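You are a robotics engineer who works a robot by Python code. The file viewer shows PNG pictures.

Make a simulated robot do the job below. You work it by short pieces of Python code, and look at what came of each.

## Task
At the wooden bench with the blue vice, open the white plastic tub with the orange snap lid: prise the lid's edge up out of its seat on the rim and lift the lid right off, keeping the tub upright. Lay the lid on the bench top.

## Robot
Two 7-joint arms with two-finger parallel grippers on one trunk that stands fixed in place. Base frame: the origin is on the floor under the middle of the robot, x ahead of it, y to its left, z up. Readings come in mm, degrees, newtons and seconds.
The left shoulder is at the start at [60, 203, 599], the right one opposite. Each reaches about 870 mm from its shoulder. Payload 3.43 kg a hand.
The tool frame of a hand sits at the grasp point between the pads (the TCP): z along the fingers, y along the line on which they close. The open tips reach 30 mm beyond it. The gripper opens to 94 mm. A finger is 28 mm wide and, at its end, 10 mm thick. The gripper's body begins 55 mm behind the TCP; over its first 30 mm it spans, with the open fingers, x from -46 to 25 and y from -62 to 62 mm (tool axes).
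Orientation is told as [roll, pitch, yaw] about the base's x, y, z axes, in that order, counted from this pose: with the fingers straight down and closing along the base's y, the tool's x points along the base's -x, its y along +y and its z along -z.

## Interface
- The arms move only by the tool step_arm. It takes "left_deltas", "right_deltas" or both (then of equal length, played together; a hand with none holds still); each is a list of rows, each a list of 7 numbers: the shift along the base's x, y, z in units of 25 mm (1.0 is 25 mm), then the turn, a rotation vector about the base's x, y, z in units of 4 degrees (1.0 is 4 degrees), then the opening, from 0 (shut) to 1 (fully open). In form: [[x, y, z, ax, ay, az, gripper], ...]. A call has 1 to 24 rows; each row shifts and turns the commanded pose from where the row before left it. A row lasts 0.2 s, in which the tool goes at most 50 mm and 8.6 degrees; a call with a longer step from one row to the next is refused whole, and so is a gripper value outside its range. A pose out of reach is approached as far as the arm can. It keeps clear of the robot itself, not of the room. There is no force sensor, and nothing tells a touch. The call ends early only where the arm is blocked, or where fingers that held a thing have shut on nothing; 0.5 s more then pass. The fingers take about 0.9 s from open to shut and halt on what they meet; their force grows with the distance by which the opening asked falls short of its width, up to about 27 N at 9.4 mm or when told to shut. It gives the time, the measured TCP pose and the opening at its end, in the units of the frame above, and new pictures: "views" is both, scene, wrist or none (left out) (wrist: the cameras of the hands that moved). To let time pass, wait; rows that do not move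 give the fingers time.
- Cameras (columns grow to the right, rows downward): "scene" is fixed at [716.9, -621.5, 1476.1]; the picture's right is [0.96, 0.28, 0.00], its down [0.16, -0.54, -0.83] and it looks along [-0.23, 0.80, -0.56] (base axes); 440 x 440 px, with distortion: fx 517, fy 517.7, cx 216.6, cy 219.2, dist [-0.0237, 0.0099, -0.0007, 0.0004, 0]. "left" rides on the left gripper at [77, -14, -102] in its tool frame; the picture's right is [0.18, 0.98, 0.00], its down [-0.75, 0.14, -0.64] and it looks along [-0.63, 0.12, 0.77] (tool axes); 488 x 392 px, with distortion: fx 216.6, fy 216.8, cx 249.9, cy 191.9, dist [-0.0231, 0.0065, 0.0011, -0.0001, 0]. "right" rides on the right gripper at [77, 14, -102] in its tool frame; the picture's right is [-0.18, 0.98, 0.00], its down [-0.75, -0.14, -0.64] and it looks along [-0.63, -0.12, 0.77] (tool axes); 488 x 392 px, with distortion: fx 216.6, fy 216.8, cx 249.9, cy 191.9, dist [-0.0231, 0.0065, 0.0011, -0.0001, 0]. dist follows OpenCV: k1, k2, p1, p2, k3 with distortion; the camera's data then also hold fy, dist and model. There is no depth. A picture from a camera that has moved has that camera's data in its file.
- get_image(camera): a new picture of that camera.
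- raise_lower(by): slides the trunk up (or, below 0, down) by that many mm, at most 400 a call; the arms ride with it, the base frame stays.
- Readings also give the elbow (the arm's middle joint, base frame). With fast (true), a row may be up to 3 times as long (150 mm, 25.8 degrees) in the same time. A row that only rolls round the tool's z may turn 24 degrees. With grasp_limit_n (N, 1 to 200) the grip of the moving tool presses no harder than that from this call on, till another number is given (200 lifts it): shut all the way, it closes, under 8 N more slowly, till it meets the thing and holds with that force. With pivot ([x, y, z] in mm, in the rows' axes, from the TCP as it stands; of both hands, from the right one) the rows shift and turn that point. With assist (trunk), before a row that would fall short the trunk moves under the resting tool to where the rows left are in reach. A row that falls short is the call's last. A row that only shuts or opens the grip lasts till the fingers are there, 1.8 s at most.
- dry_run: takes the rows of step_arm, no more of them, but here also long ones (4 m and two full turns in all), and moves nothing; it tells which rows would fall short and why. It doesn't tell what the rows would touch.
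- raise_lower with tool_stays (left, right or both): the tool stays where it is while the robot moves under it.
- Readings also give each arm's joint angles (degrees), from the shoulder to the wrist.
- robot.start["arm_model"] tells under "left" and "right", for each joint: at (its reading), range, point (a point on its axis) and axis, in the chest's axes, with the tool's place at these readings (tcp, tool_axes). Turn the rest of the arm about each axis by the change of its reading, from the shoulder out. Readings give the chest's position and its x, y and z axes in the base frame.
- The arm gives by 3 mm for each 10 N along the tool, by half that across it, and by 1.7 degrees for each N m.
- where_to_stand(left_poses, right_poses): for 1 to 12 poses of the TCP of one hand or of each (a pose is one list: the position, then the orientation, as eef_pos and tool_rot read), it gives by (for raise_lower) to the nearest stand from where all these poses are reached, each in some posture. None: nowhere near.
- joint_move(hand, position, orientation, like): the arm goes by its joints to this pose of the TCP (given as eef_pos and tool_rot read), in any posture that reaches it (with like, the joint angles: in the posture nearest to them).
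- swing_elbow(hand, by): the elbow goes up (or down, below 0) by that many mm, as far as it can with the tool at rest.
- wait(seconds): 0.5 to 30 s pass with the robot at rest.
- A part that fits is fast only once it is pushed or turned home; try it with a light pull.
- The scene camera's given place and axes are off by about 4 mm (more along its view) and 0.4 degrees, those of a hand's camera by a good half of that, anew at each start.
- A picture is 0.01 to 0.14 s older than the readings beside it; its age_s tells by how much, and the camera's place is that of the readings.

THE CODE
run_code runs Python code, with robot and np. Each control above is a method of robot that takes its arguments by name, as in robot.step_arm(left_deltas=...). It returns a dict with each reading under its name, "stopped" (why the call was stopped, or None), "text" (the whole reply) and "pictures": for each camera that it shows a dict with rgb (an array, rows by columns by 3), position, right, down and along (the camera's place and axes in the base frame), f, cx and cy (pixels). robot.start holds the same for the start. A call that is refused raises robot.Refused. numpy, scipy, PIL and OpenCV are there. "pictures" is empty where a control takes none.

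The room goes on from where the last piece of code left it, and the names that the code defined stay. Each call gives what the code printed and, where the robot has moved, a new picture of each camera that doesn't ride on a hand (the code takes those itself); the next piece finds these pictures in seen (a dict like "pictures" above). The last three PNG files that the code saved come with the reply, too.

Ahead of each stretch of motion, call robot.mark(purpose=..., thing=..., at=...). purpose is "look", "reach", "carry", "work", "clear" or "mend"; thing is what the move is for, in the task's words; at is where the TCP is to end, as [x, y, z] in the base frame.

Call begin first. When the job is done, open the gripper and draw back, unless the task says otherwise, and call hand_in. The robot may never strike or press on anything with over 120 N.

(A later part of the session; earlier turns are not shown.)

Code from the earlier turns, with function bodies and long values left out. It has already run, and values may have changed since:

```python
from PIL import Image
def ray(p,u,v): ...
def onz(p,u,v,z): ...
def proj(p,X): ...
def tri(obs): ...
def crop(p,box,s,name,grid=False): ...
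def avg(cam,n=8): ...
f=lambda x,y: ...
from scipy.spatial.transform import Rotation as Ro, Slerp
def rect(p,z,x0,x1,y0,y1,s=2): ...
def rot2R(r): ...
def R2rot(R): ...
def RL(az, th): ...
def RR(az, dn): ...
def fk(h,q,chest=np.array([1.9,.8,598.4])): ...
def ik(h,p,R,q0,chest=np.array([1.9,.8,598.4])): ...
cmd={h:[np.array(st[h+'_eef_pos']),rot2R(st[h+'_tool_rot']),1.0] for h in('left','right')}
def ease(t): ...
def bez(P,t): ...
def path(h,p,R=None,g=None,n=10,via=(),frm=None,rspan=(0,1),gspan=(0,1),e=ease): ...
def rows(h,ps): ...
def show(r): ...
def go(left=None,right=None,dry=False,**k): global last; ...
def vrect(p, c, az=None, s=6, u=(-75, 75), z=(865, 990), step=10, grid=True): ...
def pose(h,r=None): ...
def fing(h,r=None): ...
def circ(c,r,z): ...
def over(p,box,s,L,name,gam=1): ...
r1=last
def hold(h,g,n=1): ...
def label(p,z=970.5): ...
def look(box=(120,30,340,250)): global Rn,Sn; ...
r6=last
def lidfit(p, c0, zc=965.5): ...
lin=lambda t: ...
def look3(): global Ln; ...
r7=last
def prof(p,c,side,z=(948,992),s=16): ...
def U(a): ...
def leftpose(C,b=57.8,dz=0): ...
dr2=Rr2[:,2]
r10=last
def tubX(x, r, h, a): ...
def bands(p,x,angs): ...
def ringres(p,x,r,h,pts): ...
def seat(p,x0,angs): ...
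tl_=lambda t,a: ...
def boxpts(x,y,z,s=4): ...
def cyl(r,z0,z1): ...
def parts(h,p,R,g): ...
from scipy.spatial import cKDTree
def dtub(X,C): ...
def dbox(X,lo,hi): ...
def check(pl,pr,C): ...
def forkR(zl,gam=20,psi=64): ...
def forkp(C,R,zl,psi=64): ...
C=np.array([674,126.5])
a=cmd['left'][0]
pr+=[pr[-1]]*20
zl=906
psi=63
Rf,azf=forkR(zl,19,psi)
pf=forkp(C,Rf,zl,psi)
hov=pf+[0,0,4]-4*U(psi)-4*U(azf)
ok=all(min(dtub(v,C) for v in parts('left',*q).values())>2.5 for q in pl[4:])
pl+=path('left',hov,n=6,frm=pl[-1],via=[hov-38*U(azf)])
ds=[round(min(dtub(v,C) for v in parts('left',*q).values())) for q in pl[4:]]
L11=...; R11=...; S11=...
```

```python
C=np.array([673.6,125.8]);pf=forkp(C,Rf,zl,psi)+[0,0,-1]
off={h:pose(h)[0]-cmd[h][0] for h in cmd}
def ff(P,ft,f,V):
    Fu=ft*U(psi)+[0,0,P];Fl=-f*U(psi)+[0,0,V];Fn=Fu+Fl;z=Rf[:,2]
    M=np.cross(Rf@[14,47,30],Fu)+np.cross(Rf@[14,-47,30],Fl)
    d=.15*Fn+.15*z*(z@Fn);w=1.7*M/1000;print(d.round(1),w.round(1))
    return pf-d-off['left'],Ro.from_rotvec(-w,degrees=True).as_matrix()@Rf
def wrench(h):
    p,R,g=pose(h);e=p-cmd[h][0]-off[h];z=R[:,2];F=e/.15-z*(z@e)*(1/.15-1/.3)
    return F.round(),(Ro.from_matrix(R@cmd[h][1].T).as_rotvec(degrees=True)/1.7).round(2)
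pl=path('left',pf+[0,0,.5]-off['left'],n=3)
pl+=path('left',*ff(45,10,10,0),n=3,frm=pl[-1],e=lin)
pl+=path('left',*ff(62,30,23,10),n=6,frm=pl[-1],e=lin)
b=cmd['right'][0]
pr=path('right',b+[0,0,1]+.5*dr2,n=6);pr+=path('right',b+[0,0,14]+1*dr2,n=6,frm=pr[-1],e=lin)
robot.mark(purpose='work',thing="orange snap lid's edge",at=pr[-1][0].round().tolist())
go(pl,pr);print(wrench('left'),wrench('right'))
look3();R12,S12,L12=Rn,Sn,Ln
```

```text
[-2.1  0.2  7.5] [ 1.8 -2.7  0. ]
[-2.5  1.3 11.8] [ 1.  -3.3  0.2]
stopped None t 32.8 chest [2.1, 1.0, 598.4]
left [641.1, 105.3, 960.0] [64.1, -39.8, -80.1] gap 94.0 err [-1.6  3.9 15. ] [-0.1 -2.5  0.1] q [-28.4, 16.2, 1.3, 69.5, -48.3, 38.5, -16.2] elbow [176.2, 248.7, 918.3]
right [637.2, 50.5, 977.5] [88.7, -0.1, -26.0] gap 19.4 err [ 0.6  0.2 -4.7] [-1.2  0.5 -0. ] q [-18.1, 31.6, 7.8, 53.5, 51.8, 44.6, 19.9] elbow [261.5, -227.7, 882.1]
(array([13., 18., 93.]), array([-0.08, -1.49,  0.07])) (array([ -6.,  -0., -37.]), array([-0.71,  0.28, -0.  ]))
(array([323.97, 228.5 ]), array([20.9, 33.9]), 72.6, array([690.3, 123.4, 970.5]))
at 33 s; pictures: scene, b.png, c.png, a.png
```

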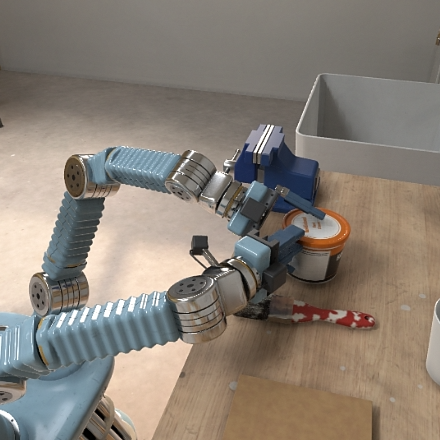

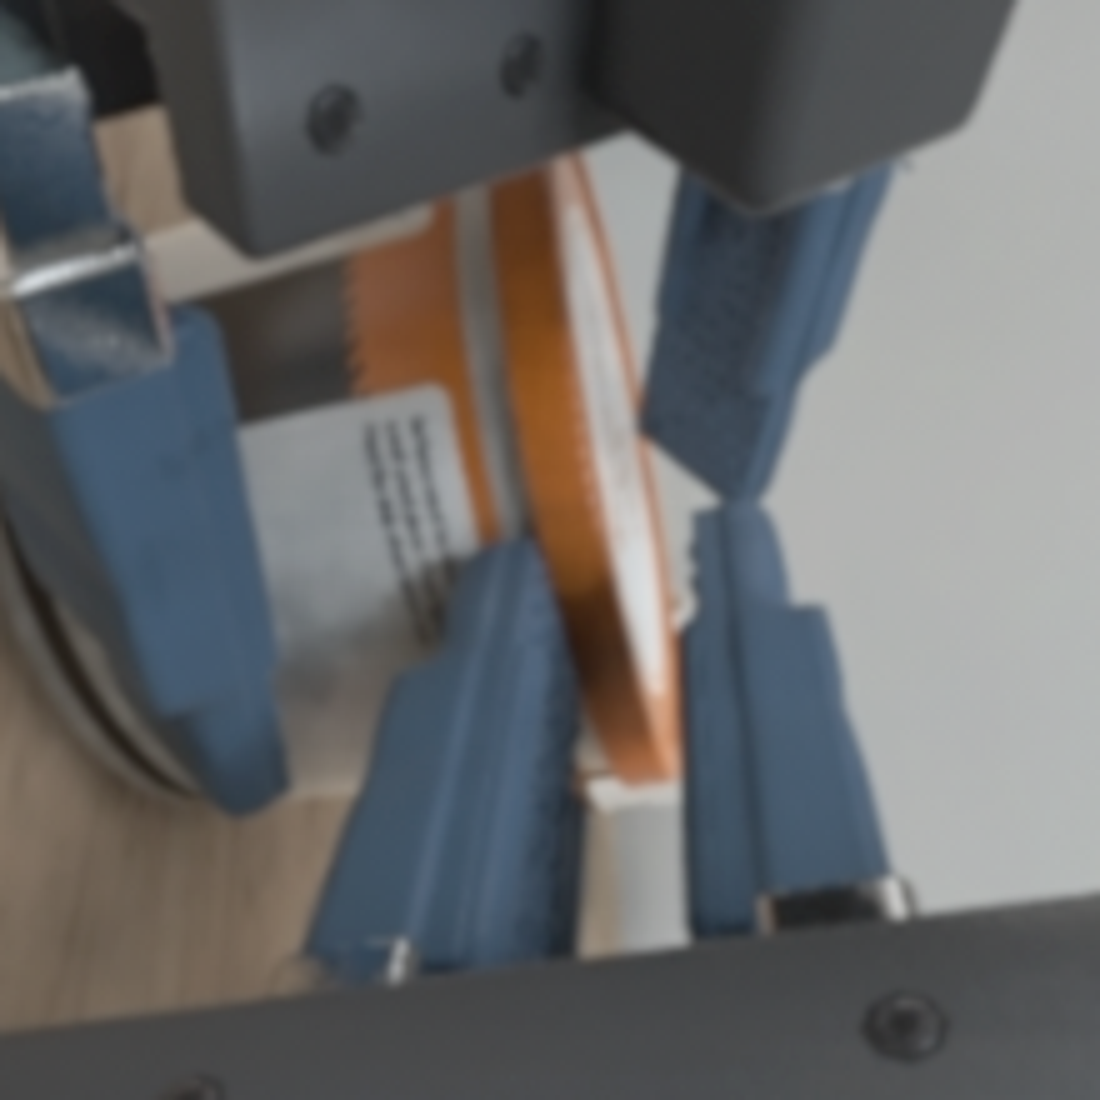

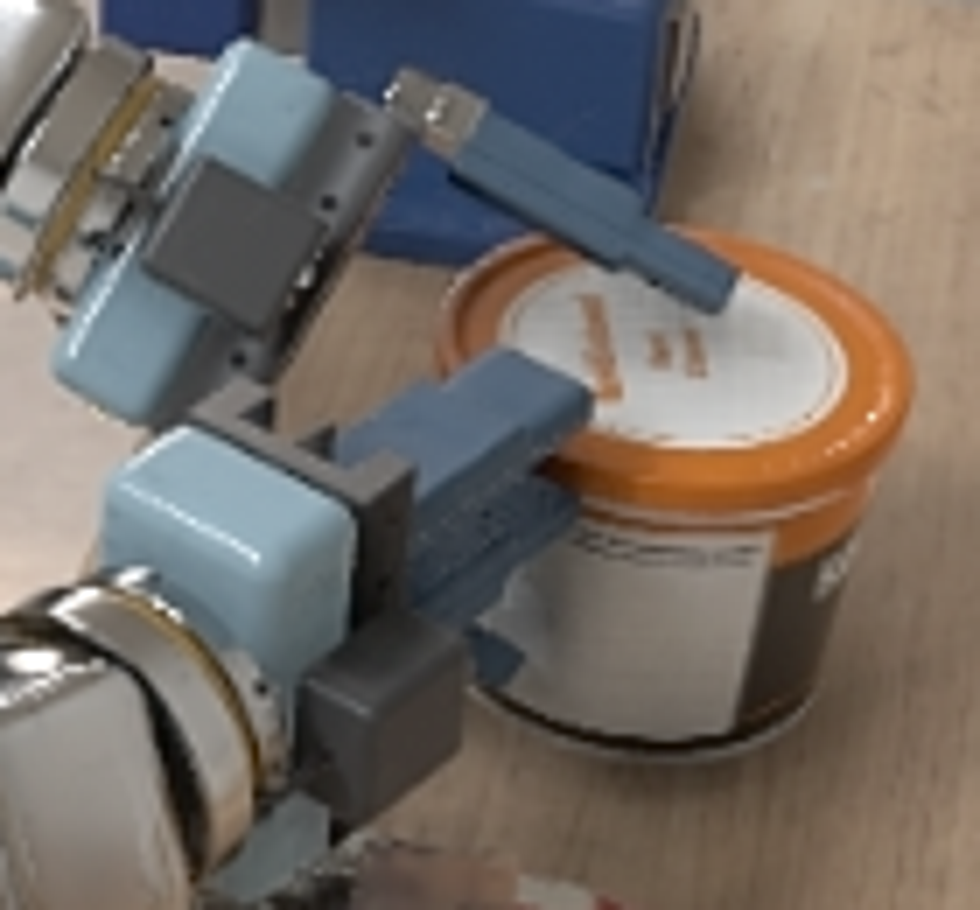

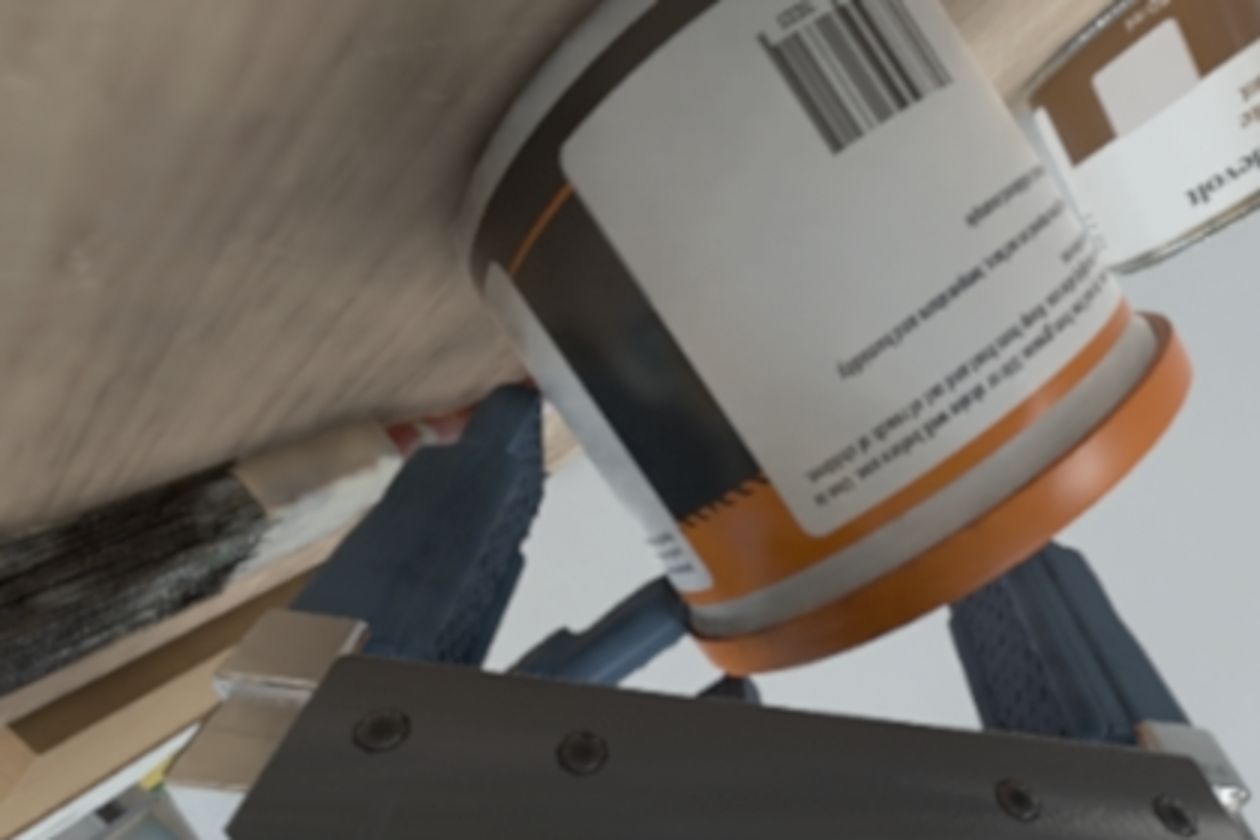

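```python
r12=last
g=lambda p:(255*(p['rgb']/255.)**.7).astype(np.uint8)
Image.fromarray(np.hstack([np.array(crop(g(s),(150,100,210,160),12,'a.png')) for s in (L11,L12)])).save('a.png')
Image.fromarray(np.hstack([np.array(crop(g(s),(200,170,270,240),11,'b.png')) for s in (L11,L12)])).save('b.png')
seat(L11,[673.6,127,965.5,0,0],range(100,221,10));seat(L12,[674.6,129,967,*tl_(2,66)],range(100,221,10))
Image.fromarray(np.hstack([np.array(crop(g(s),(190,100,280,200),8,'c.png')) for s in (R11,R12)])).save('c.png')
print(robot.get_image(camera='scene')['text'])
```

```text
[100, 110, 120, 130, 140, 150, 160, 170, 180, 190, 200, 210, 220]
 label [-9.6 -6.1 -6.  -5.9 -5.8 -5.8 -5.8 -5.7 -5.7 -5.6 -5.6 -5.4 -5.2] 
 skirt-label [8.5  5.42 5.55 5.46 5.11 5.47 5.58 5.48 5.31 5.32 5.7  5.21 5.27] 
 top-label [17.64 14.19 14.22 14.29 14.44 14.3  14.77 14.66 14.08 14.26 14.32 14.41
 14.28]
[100, 110, 120, 130, 140, 150, 160, 170, 180, 190, 200, 210, 220]
 label [-7.  -5.9 -6.2 -6.1 -6.  -6.  -6.  -6.  -6.1 -6.  -5.9 -5.8 -5.1] 
 skirt-label [5.67 5.06 5.45 5.41 4.91 5.54 5.35 5.38 5.35 5.04 4.96 5.34 4.84] 
 top-label [14.65 13.74 14.25 14.2  14.31 14.42 14.62 14.48 14.18 14.28 14.35 14.48
 14.3 ]
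taken
at 33 s; pictures: a.png, b.png, c.png
```

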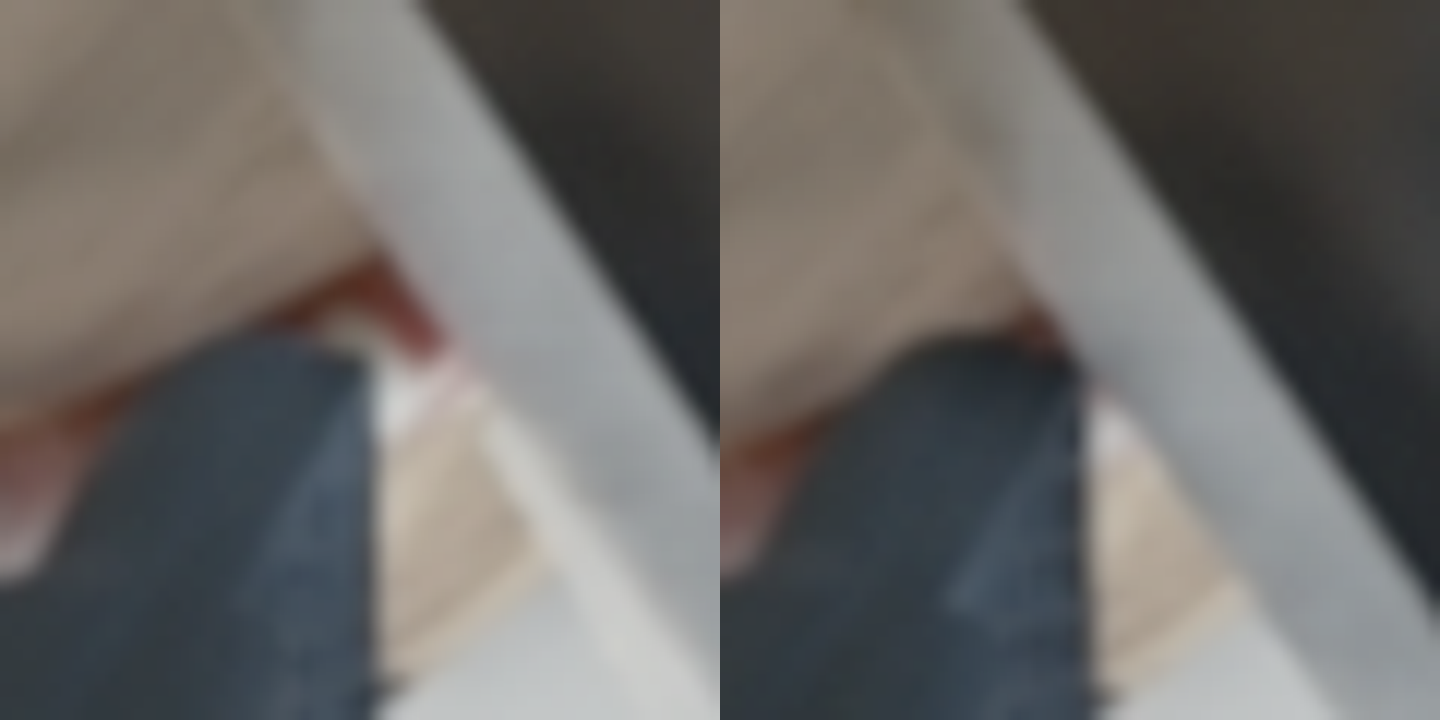

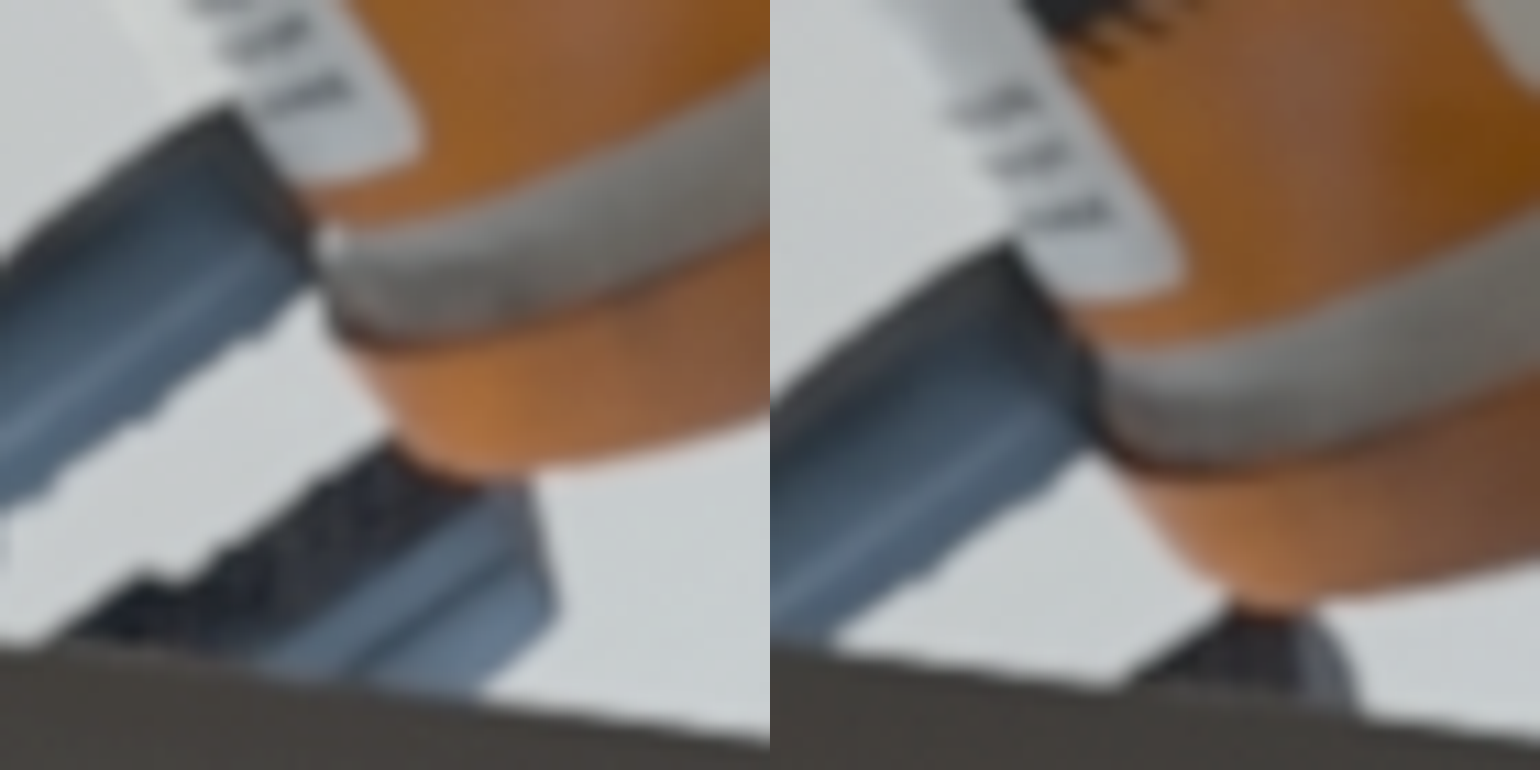

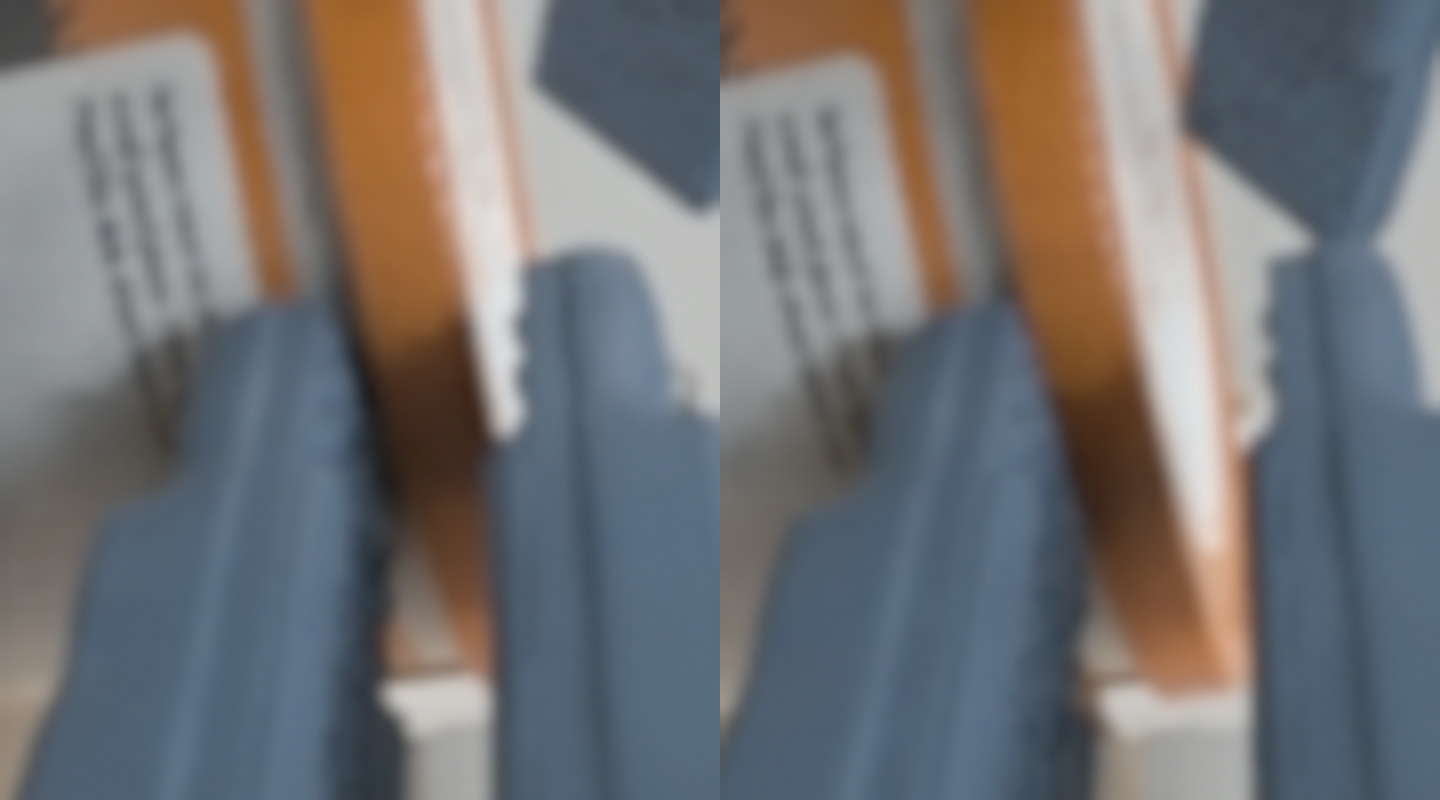

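```python
def jac(h,q):
    p,R,_=fk(h,q);J=np.zeros((6,7))
    for i in range(7):
        d=np.array(q,float);d[i]+=.01;a,B,_=fk(h,d);J[:3,i]=(a-p)/.01;J[3:,i]=Ro.from_matrix(B@R.T).as_rotvec(degrees=True)/.01
    return J
np.set_printoptions(suppress=True,linewidth=170)
D=[('left',r6,[-1.1,1.6,7.7,-.2,-1.1,-.1]),('left',r7,[-.8,2.7,10.5,-.2,-1.6,.1]),('left',r10,[-1.5,4.9,13.6,-1,-2.3,.9]),('left',r12,[-1.6,3.9,15,-.1,-2.5,.1]),('right',r10,[0,.1,-1.5,-.7,.2,.1]),('right',r12,[.6,.2,-4.7,-1.2,.5,0]),('left',r1,[0]*6),('right',r6,[0]*6)]
for h,r,e in D:
    q=r[h+'_joint angles'];J=jac(h,q);p,R,_=fk(h,q);pm,Rm,_=pose(h,r)
    e=np.array(e)-([0,.7,.3,0,0,0] if h=='left' else [0,0,.4,-.1,0,0])
    n=np.linalg.svd(J)[2][-1];dq=np.linalg.pinv(J)@e
    rr=R@[0,0,28];tau=(J[:3].T*57.3/1000)@[0,0,1]+J[3:].T@np.cross(rr,[0,0,1])/1000
    print(h,'meas-fk',(pm-p).round(1),Ro.from_matrix(Rm@R.T).as_rotvec(degrees=True).round(1));print('   dq',dq.round(2),'null',n.round(2),'tau/N',tau.round(3))
```

```text
left meas-fk [ 2.2 -0.5 -3.3] [-0.   0.2 -0.1]
   dq [ 0.01 -0.08  0.18 -0.67  0.1  -0.39 -0.3 ] null [ 0.37 -0.01  0.73 -0.   -0.53  0.07  0.21] tau/N [-0.221 -0.573  0.118 -0.454 -0.011 -0.217  0.   ]
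left meas-fk [ 2.6 -0.5 -3.6] [0.  0.3 0. ]
   dq [-0.04 -0.03  0.09 -0.99 -0.08 -0.63 -0.22] null [ 0.38 -0.01  0.73 -0.   -0.52  0.07  0.21] tau/N [-0.221 -0.571  0.12  -0.457 -0.013 -0.218  0.   ]
left meas-fk [ 1.7 -0.4 -3.6] [-0.1  0.3  0.1]
   dq [-0.27 -0.54 -0.27 -0.21 -0.33 -1.85  0.83] null [ 0.45  0.01  0.71 -0.   -0.48  0.03  0.26] tau/N [-0.218 -0.586  0.169 -0.477  0.024 -0.221 -0.   ]
left meas-fk [ 2.6  1.  -3.1] [-0.1  0.1  0.1]
   dq [-0.42 -0.59 -0.28 -0.44 -1.39 -1.25  0.56] null [ 0.53  0.    0.74 -0.   -0.35  0.12  0.17] tau/N [-0.207 -0.548  0.149 -0.475 -0.071 -0.188  0.   ]
right meas-fk [ 2.5 -0.7 -3.3] [ 0.1  0.2 -0.1]
   dq [-0.21  0.09 -0.39 -0.23 -0.63  0.47  0.54] null [ 0.36  0.03  0.72 -0.   -0.54 -0.17  0.18] tau/N [-0.201 -0.613  0.221 -0.448  0.153 -0.078  0.   ]
right meas-fk [ 3.3 -0.7 -3.7] [-0.   0.2 -0. ]
   dq [-0.33  0.08 -0.69 -0.02 -1.04  0.55  0.83] null [ 0.37  0.03  0.72 -0.   -0.53 -0.17  0.19] tau/N [-0.2   -0.609  0.22  -0.448  0.154 -0.08   0.   ]
left meas-fk [ 2.2 -0.5 -2.5] [0.  0.2 0. ]
   dq [-0.01  0.05  0.06  0.05 -0.11  0.02  0.18] null [ 0.74  0.01  0.64 -0.    0.14 -0.1  -0.08] tau/N [-0.16  -0.371  0.193 -0.469 -0.11  -0.144  0.   ]
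right meas-fk [ 1.5 -1.5 -3. ] [0.  0.2 0. ]
   dq [ 0.15 -0.02  0.18  0.16  0.28 -0.11 -0.3 ] null [ 0.43  0.03  0.69 -0.   -0.5  -0.17  0.24] tau/N [-0.199 -0.61   0.213 -0.486  0.107 -0.059  0.   ]
at 33 s; pictures: none, as the robot has not moved
```

```python
w=U(psi-90);a=cmd['left'];b=cmd['right'][0]
pl=path('left',a[0]-1.2*U(psi)+[0,0,1],Ro.from_rotvec(3*w,degrees=True).as_matrix()@a[1],n=4,e=lin)
pr=path('right',b-1.5*dr2+[0,0,4],n=4,e=lin)
robot.mark(purpose='work',thing="orange snap lid's edge",at=pr[-1][0].round().tolist())
go(pl,pr);print(wrench('left'),wrench('right'))
look3();R13,S13,L13=Rn,Sn,Ln;r13=last
```

```text
stopped None t 34.1 chest [1.4, 0.5, 598.7]
left [639.6, 101.0, 960.3] [66.1, -37.4, -81.6] gap 94.0 err [-2.5  0.7 14.3] [-0.2 -2.3 -0.2] q [-29.2, 16.0, 0.8, 70.6, -50.8, 37.7, -16.1] elbow [173.4, 249.2, 920.3]
right [633.4, 46.6, 986.4] [89.4, -0.1, -26.0] gap 17.7 err [-2.5 -2.4  0.2] [-0.6  0.2 -0. ] q [-18.2, 31.6, 7.8, 52.4, 51.7, 44.9, 20.6] elbow [255.8, -233.1, 877.8]
(array([ 7., -3., 88.]), array([-0.12, -1.37, -0.15])) (array([-21.,  -6.,  -5.]), array([-0.34,  0.1 , -0.  ]))
(array([322.08, 225.96]), array([19.2, 35.3]), 91.9, array([686.3, 130.2, 970.5]))
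at 34 s; pictures: scene, b.png, c.png, a.png
```

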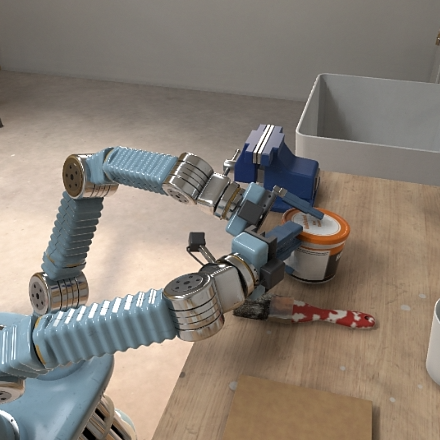

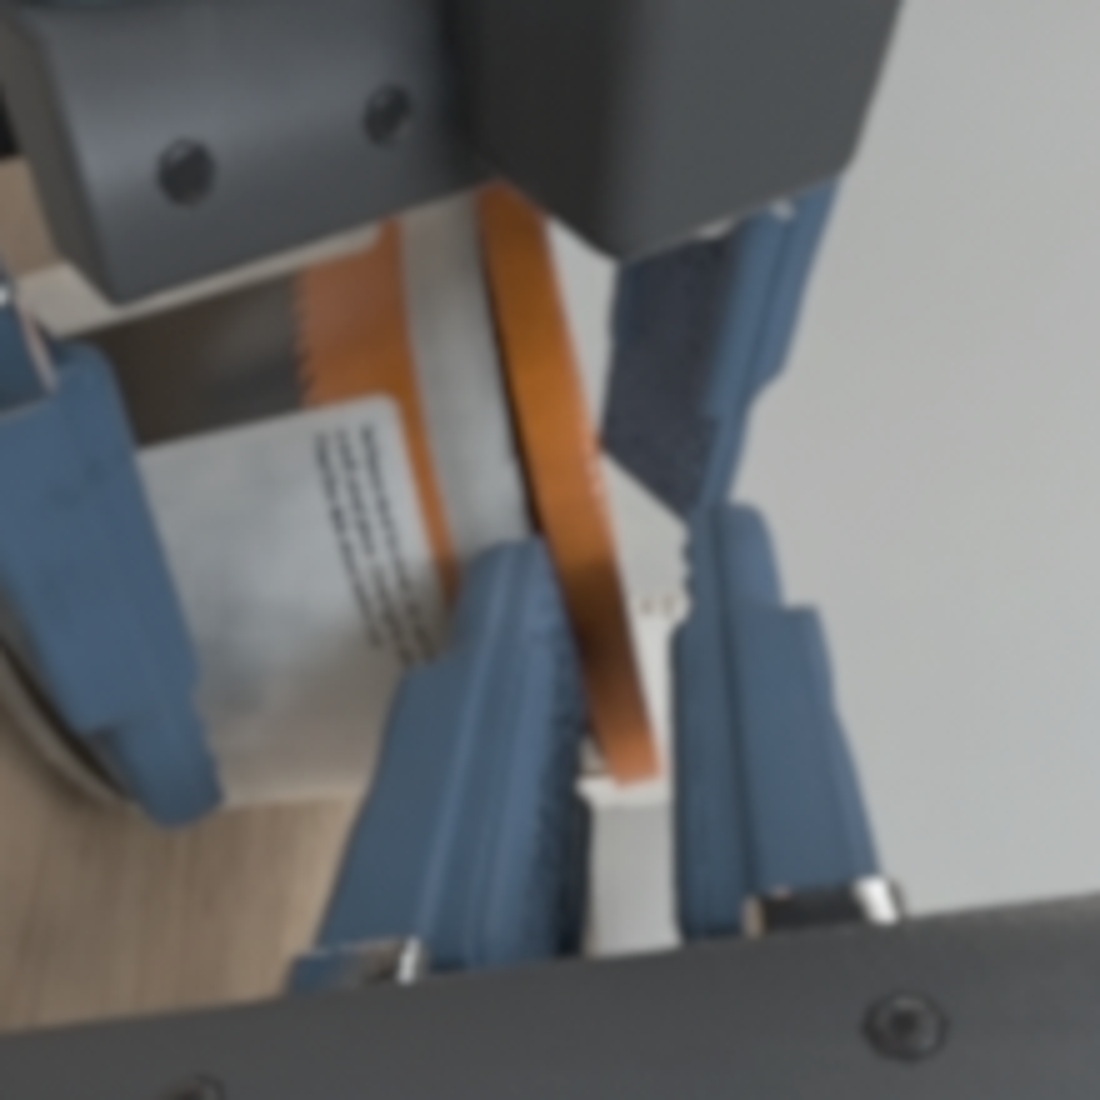

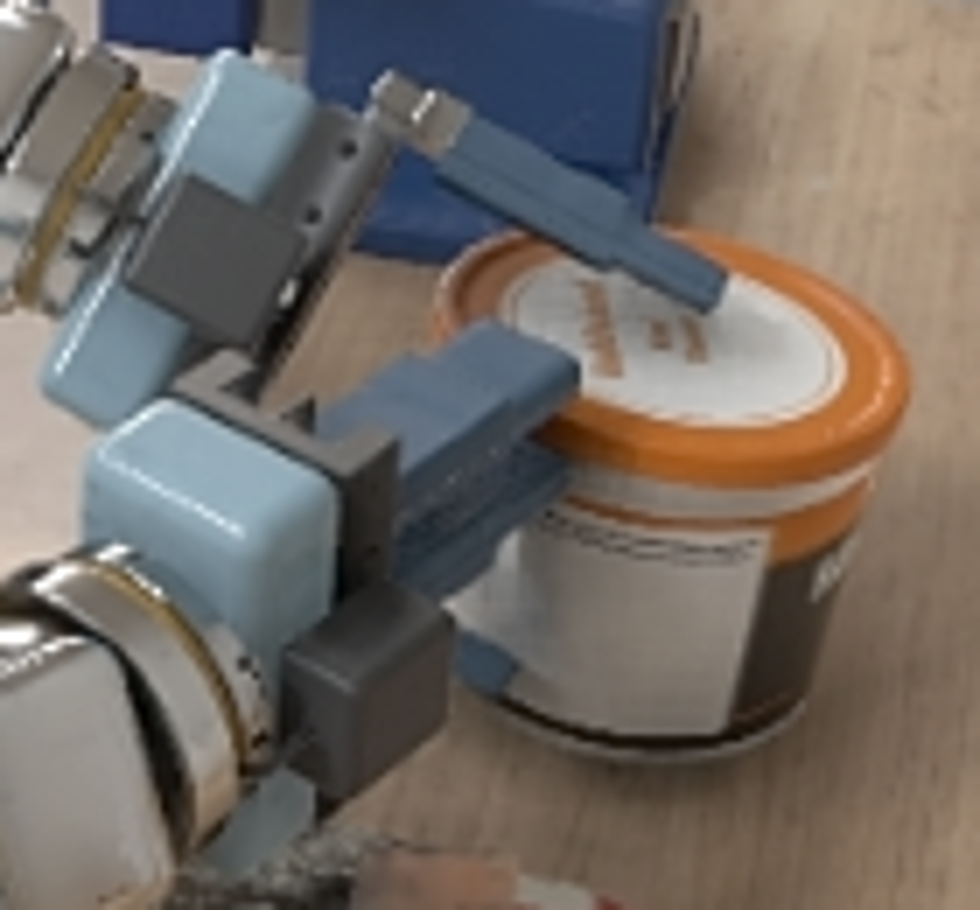

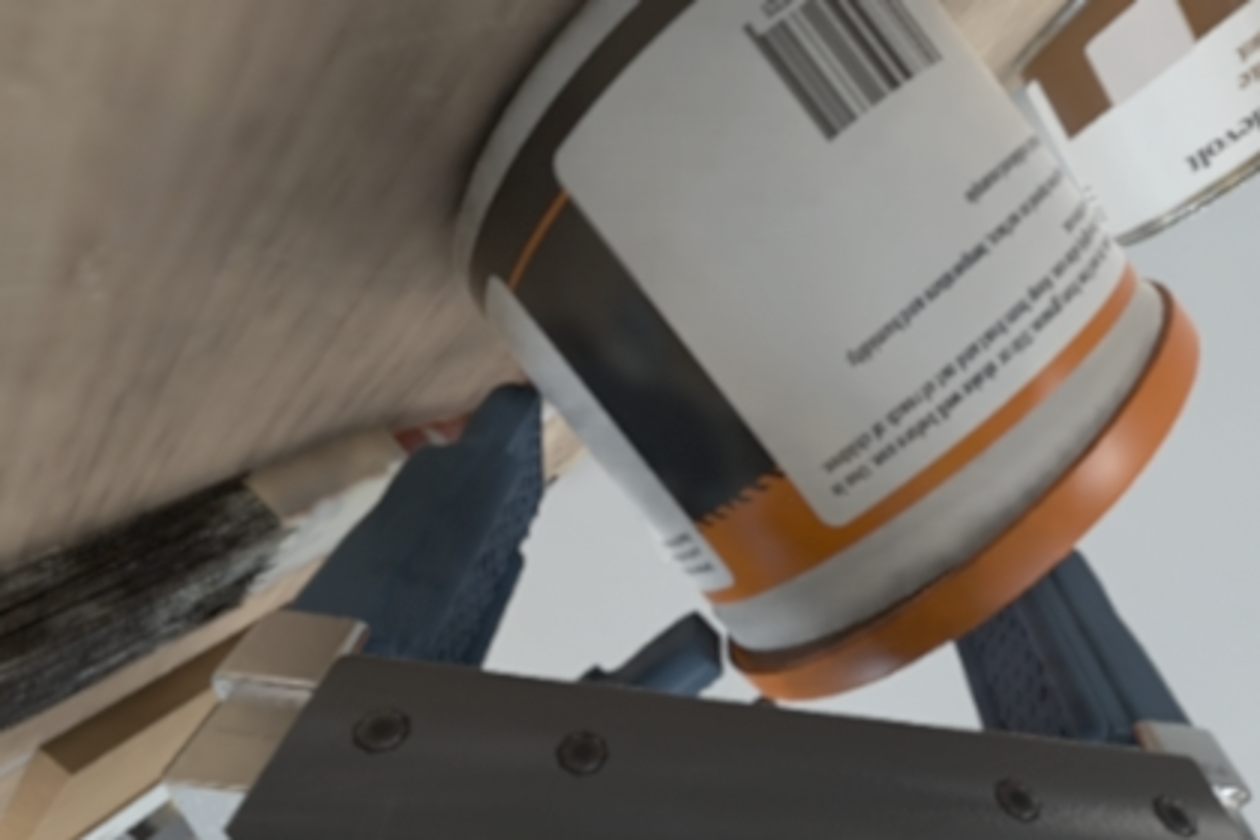

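```python
Image.fromarray(np.hstack([np.array(crop(g(s),(205,175,275,245),11,'a.png')) for s in (L12,L13)])).save('a.png')
Image.fromarray(np.hstack([np.array(crop(g(s),(275,200,355,290),8,'b.png')) for s in (S11,S13)])).save('b.png')
def vv(p,c,**k):
    q=dict(p);q['rgb']=g(p);return vrect(q,c,**k)
Image.fromarray(np.hstack([vv(s,C,s=5,u=(-75,85),z=(865,1010)) for s in(L11,L13)])).save('c.png')
```

```text
at 34 s; pictures: a.png, b.png, c.png
```

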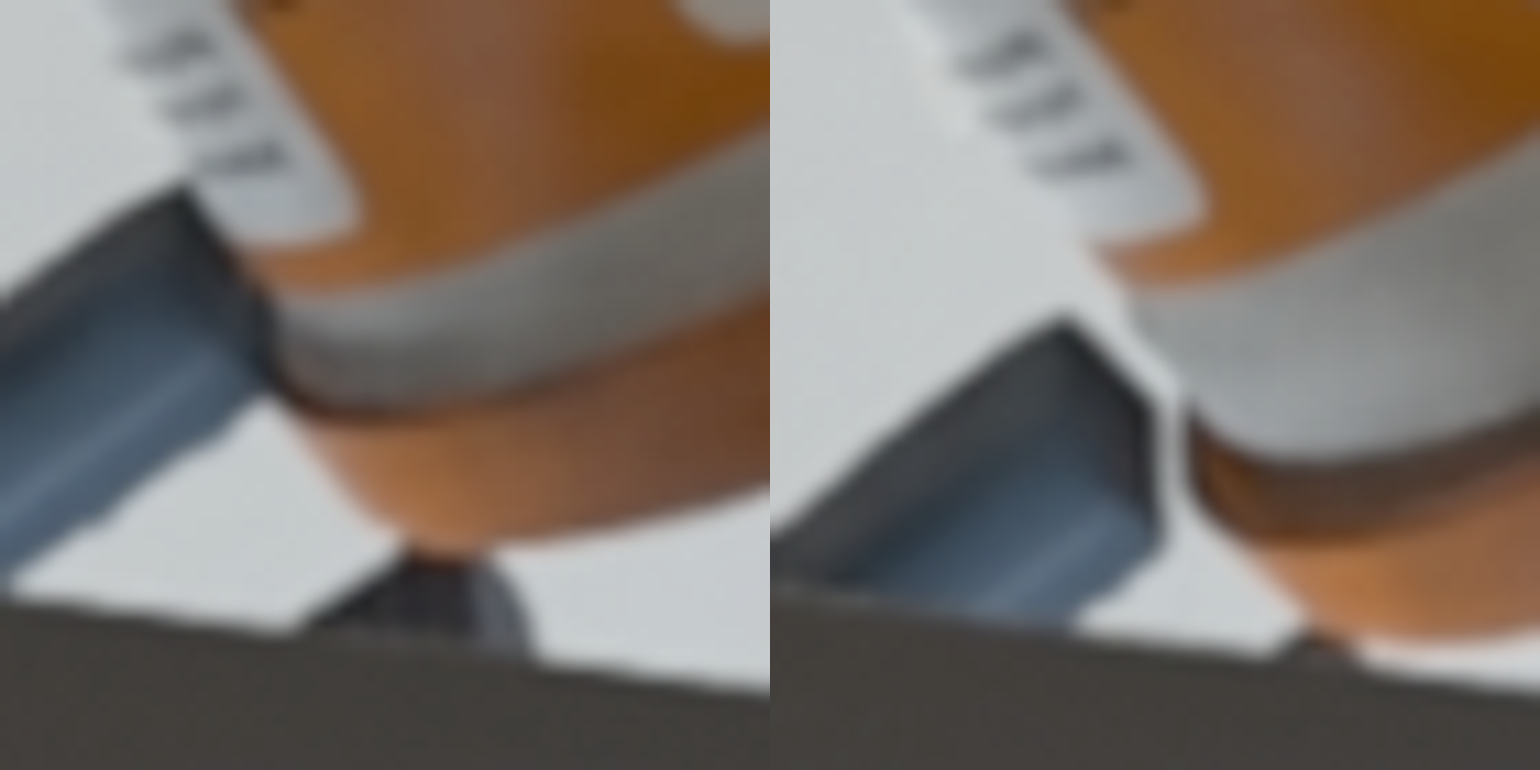

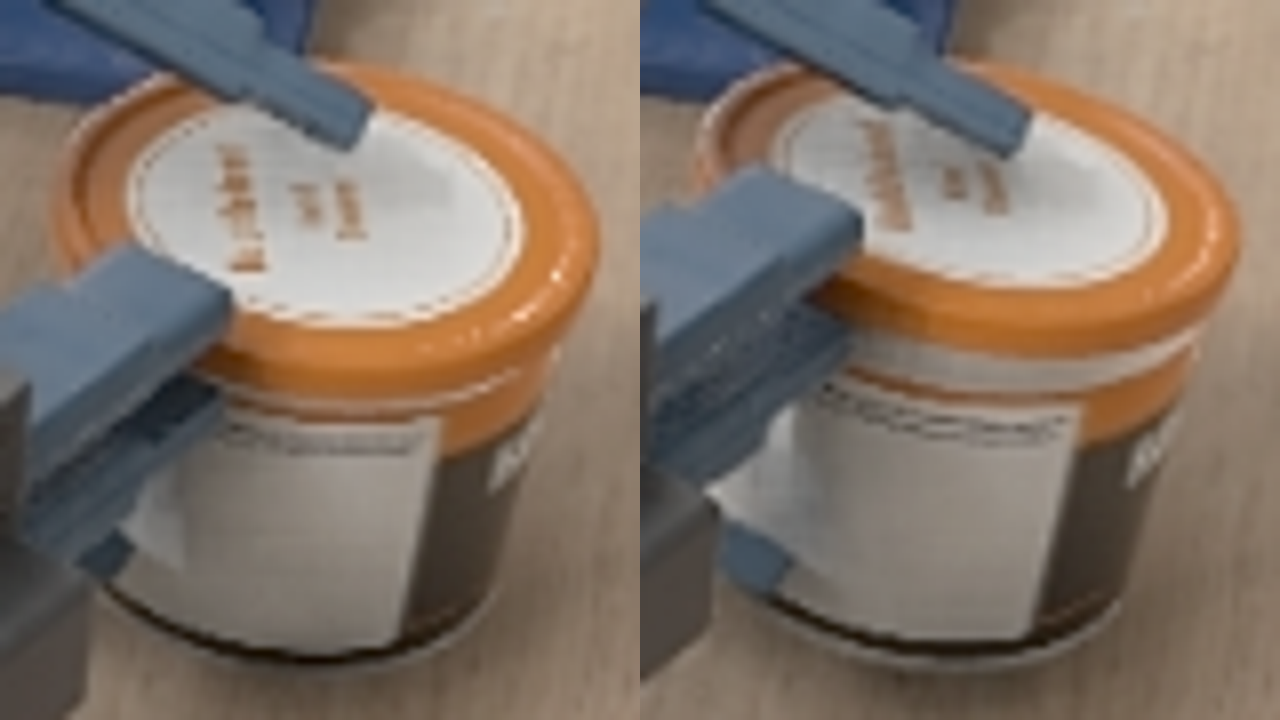

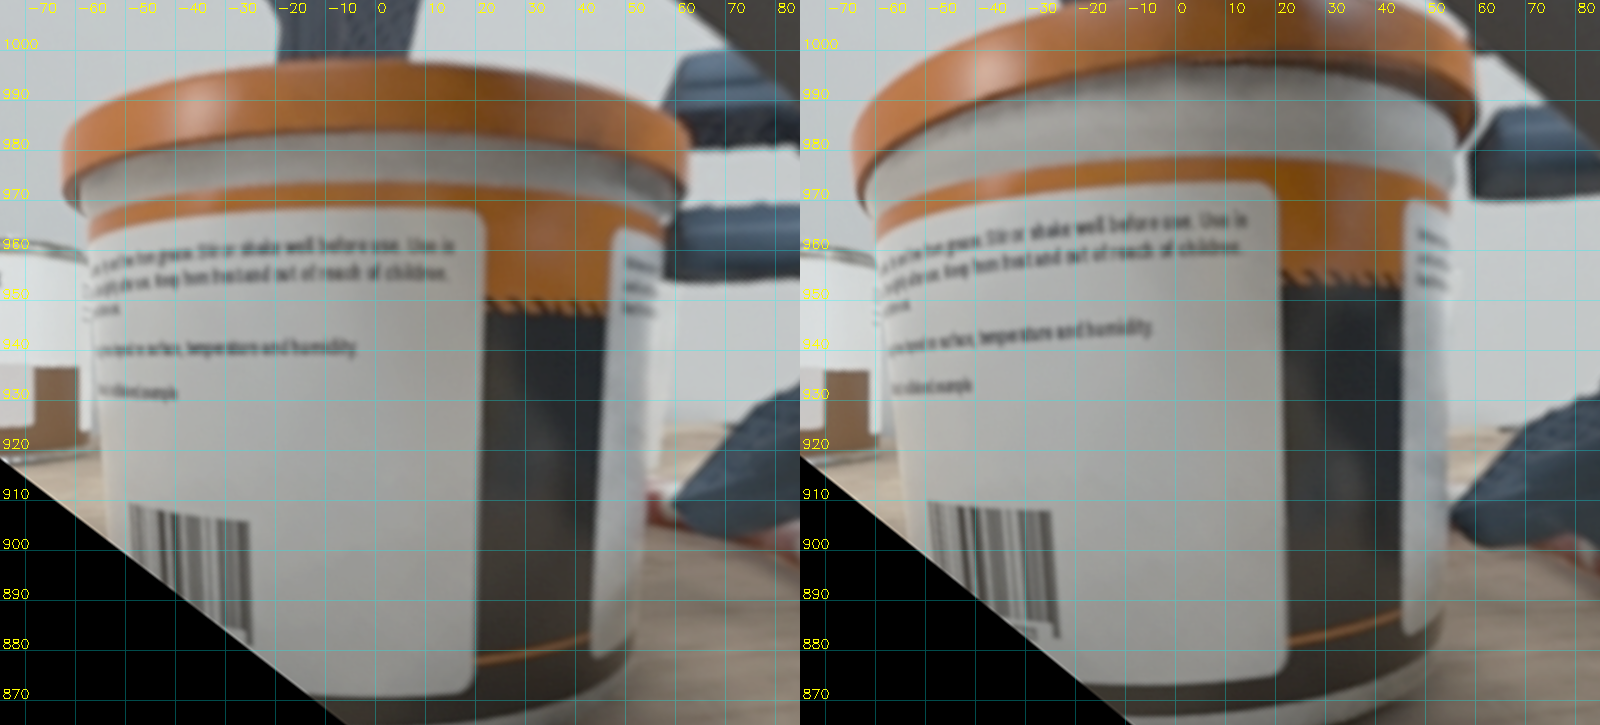

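```python
p,R,_=pose('left')
pl=path('left',p-off['left']-2*U(psi)+[0,0,-1.0],R,n=4)
robot.mark(purpose='work',thing='white plastic tub (ease the hold)',at=p.round().tolist())
go(pl);print(wrench('left'),wrench('right'))
def look4():
    look3();Image.fromarray(np.hstack([vv(Ln,C,s=5,u=(-75,95),z=(865,1025)),np.array(crop(g(Ln),(200,165,280,245),10,'a.png'))])).save('a.png')
look4();R14,S14,L14=Rn,Sn,Ln;r14=last
```

```text
stopped None t 35.6 chest [2.2, 0.8, 598.4]
left [640.0, 100.0, 961.2] [66.5, -37.2, -81.9] gap 93.9 err [0.7 1.5 1.9] [ 0.2 -0.3 -0.1] q [-29.8, 16.1, 0.5, 70.4, -51.8, 37.7, -15.4] elbow [173.8, 252.8, 921.8]
right [636.1, 48.2, 986.4] [90.0, 0.1, -26.0] gap 15.4 err [ 0.2 -0.8  0.2] [0.  0.1 0. ] q [-18.1, 31.7, 8.2, 52.5, 52.3, 44.5, 20.0] elbow [257.8, -227.8, 880.2]
(array([ 7.,  5., 13.]), array([ 0.14, -0.17, -0.03])) (array([-7., -3., -5.]), array([0.03, 0.05, 0.  ]))
(array([324.36, 225.88]), array([18.5, 33.3]), 86.9, array([690. , 131.5, 970.5]))
at 36 s; pictures: scene, b.png, c.png, a.png
```

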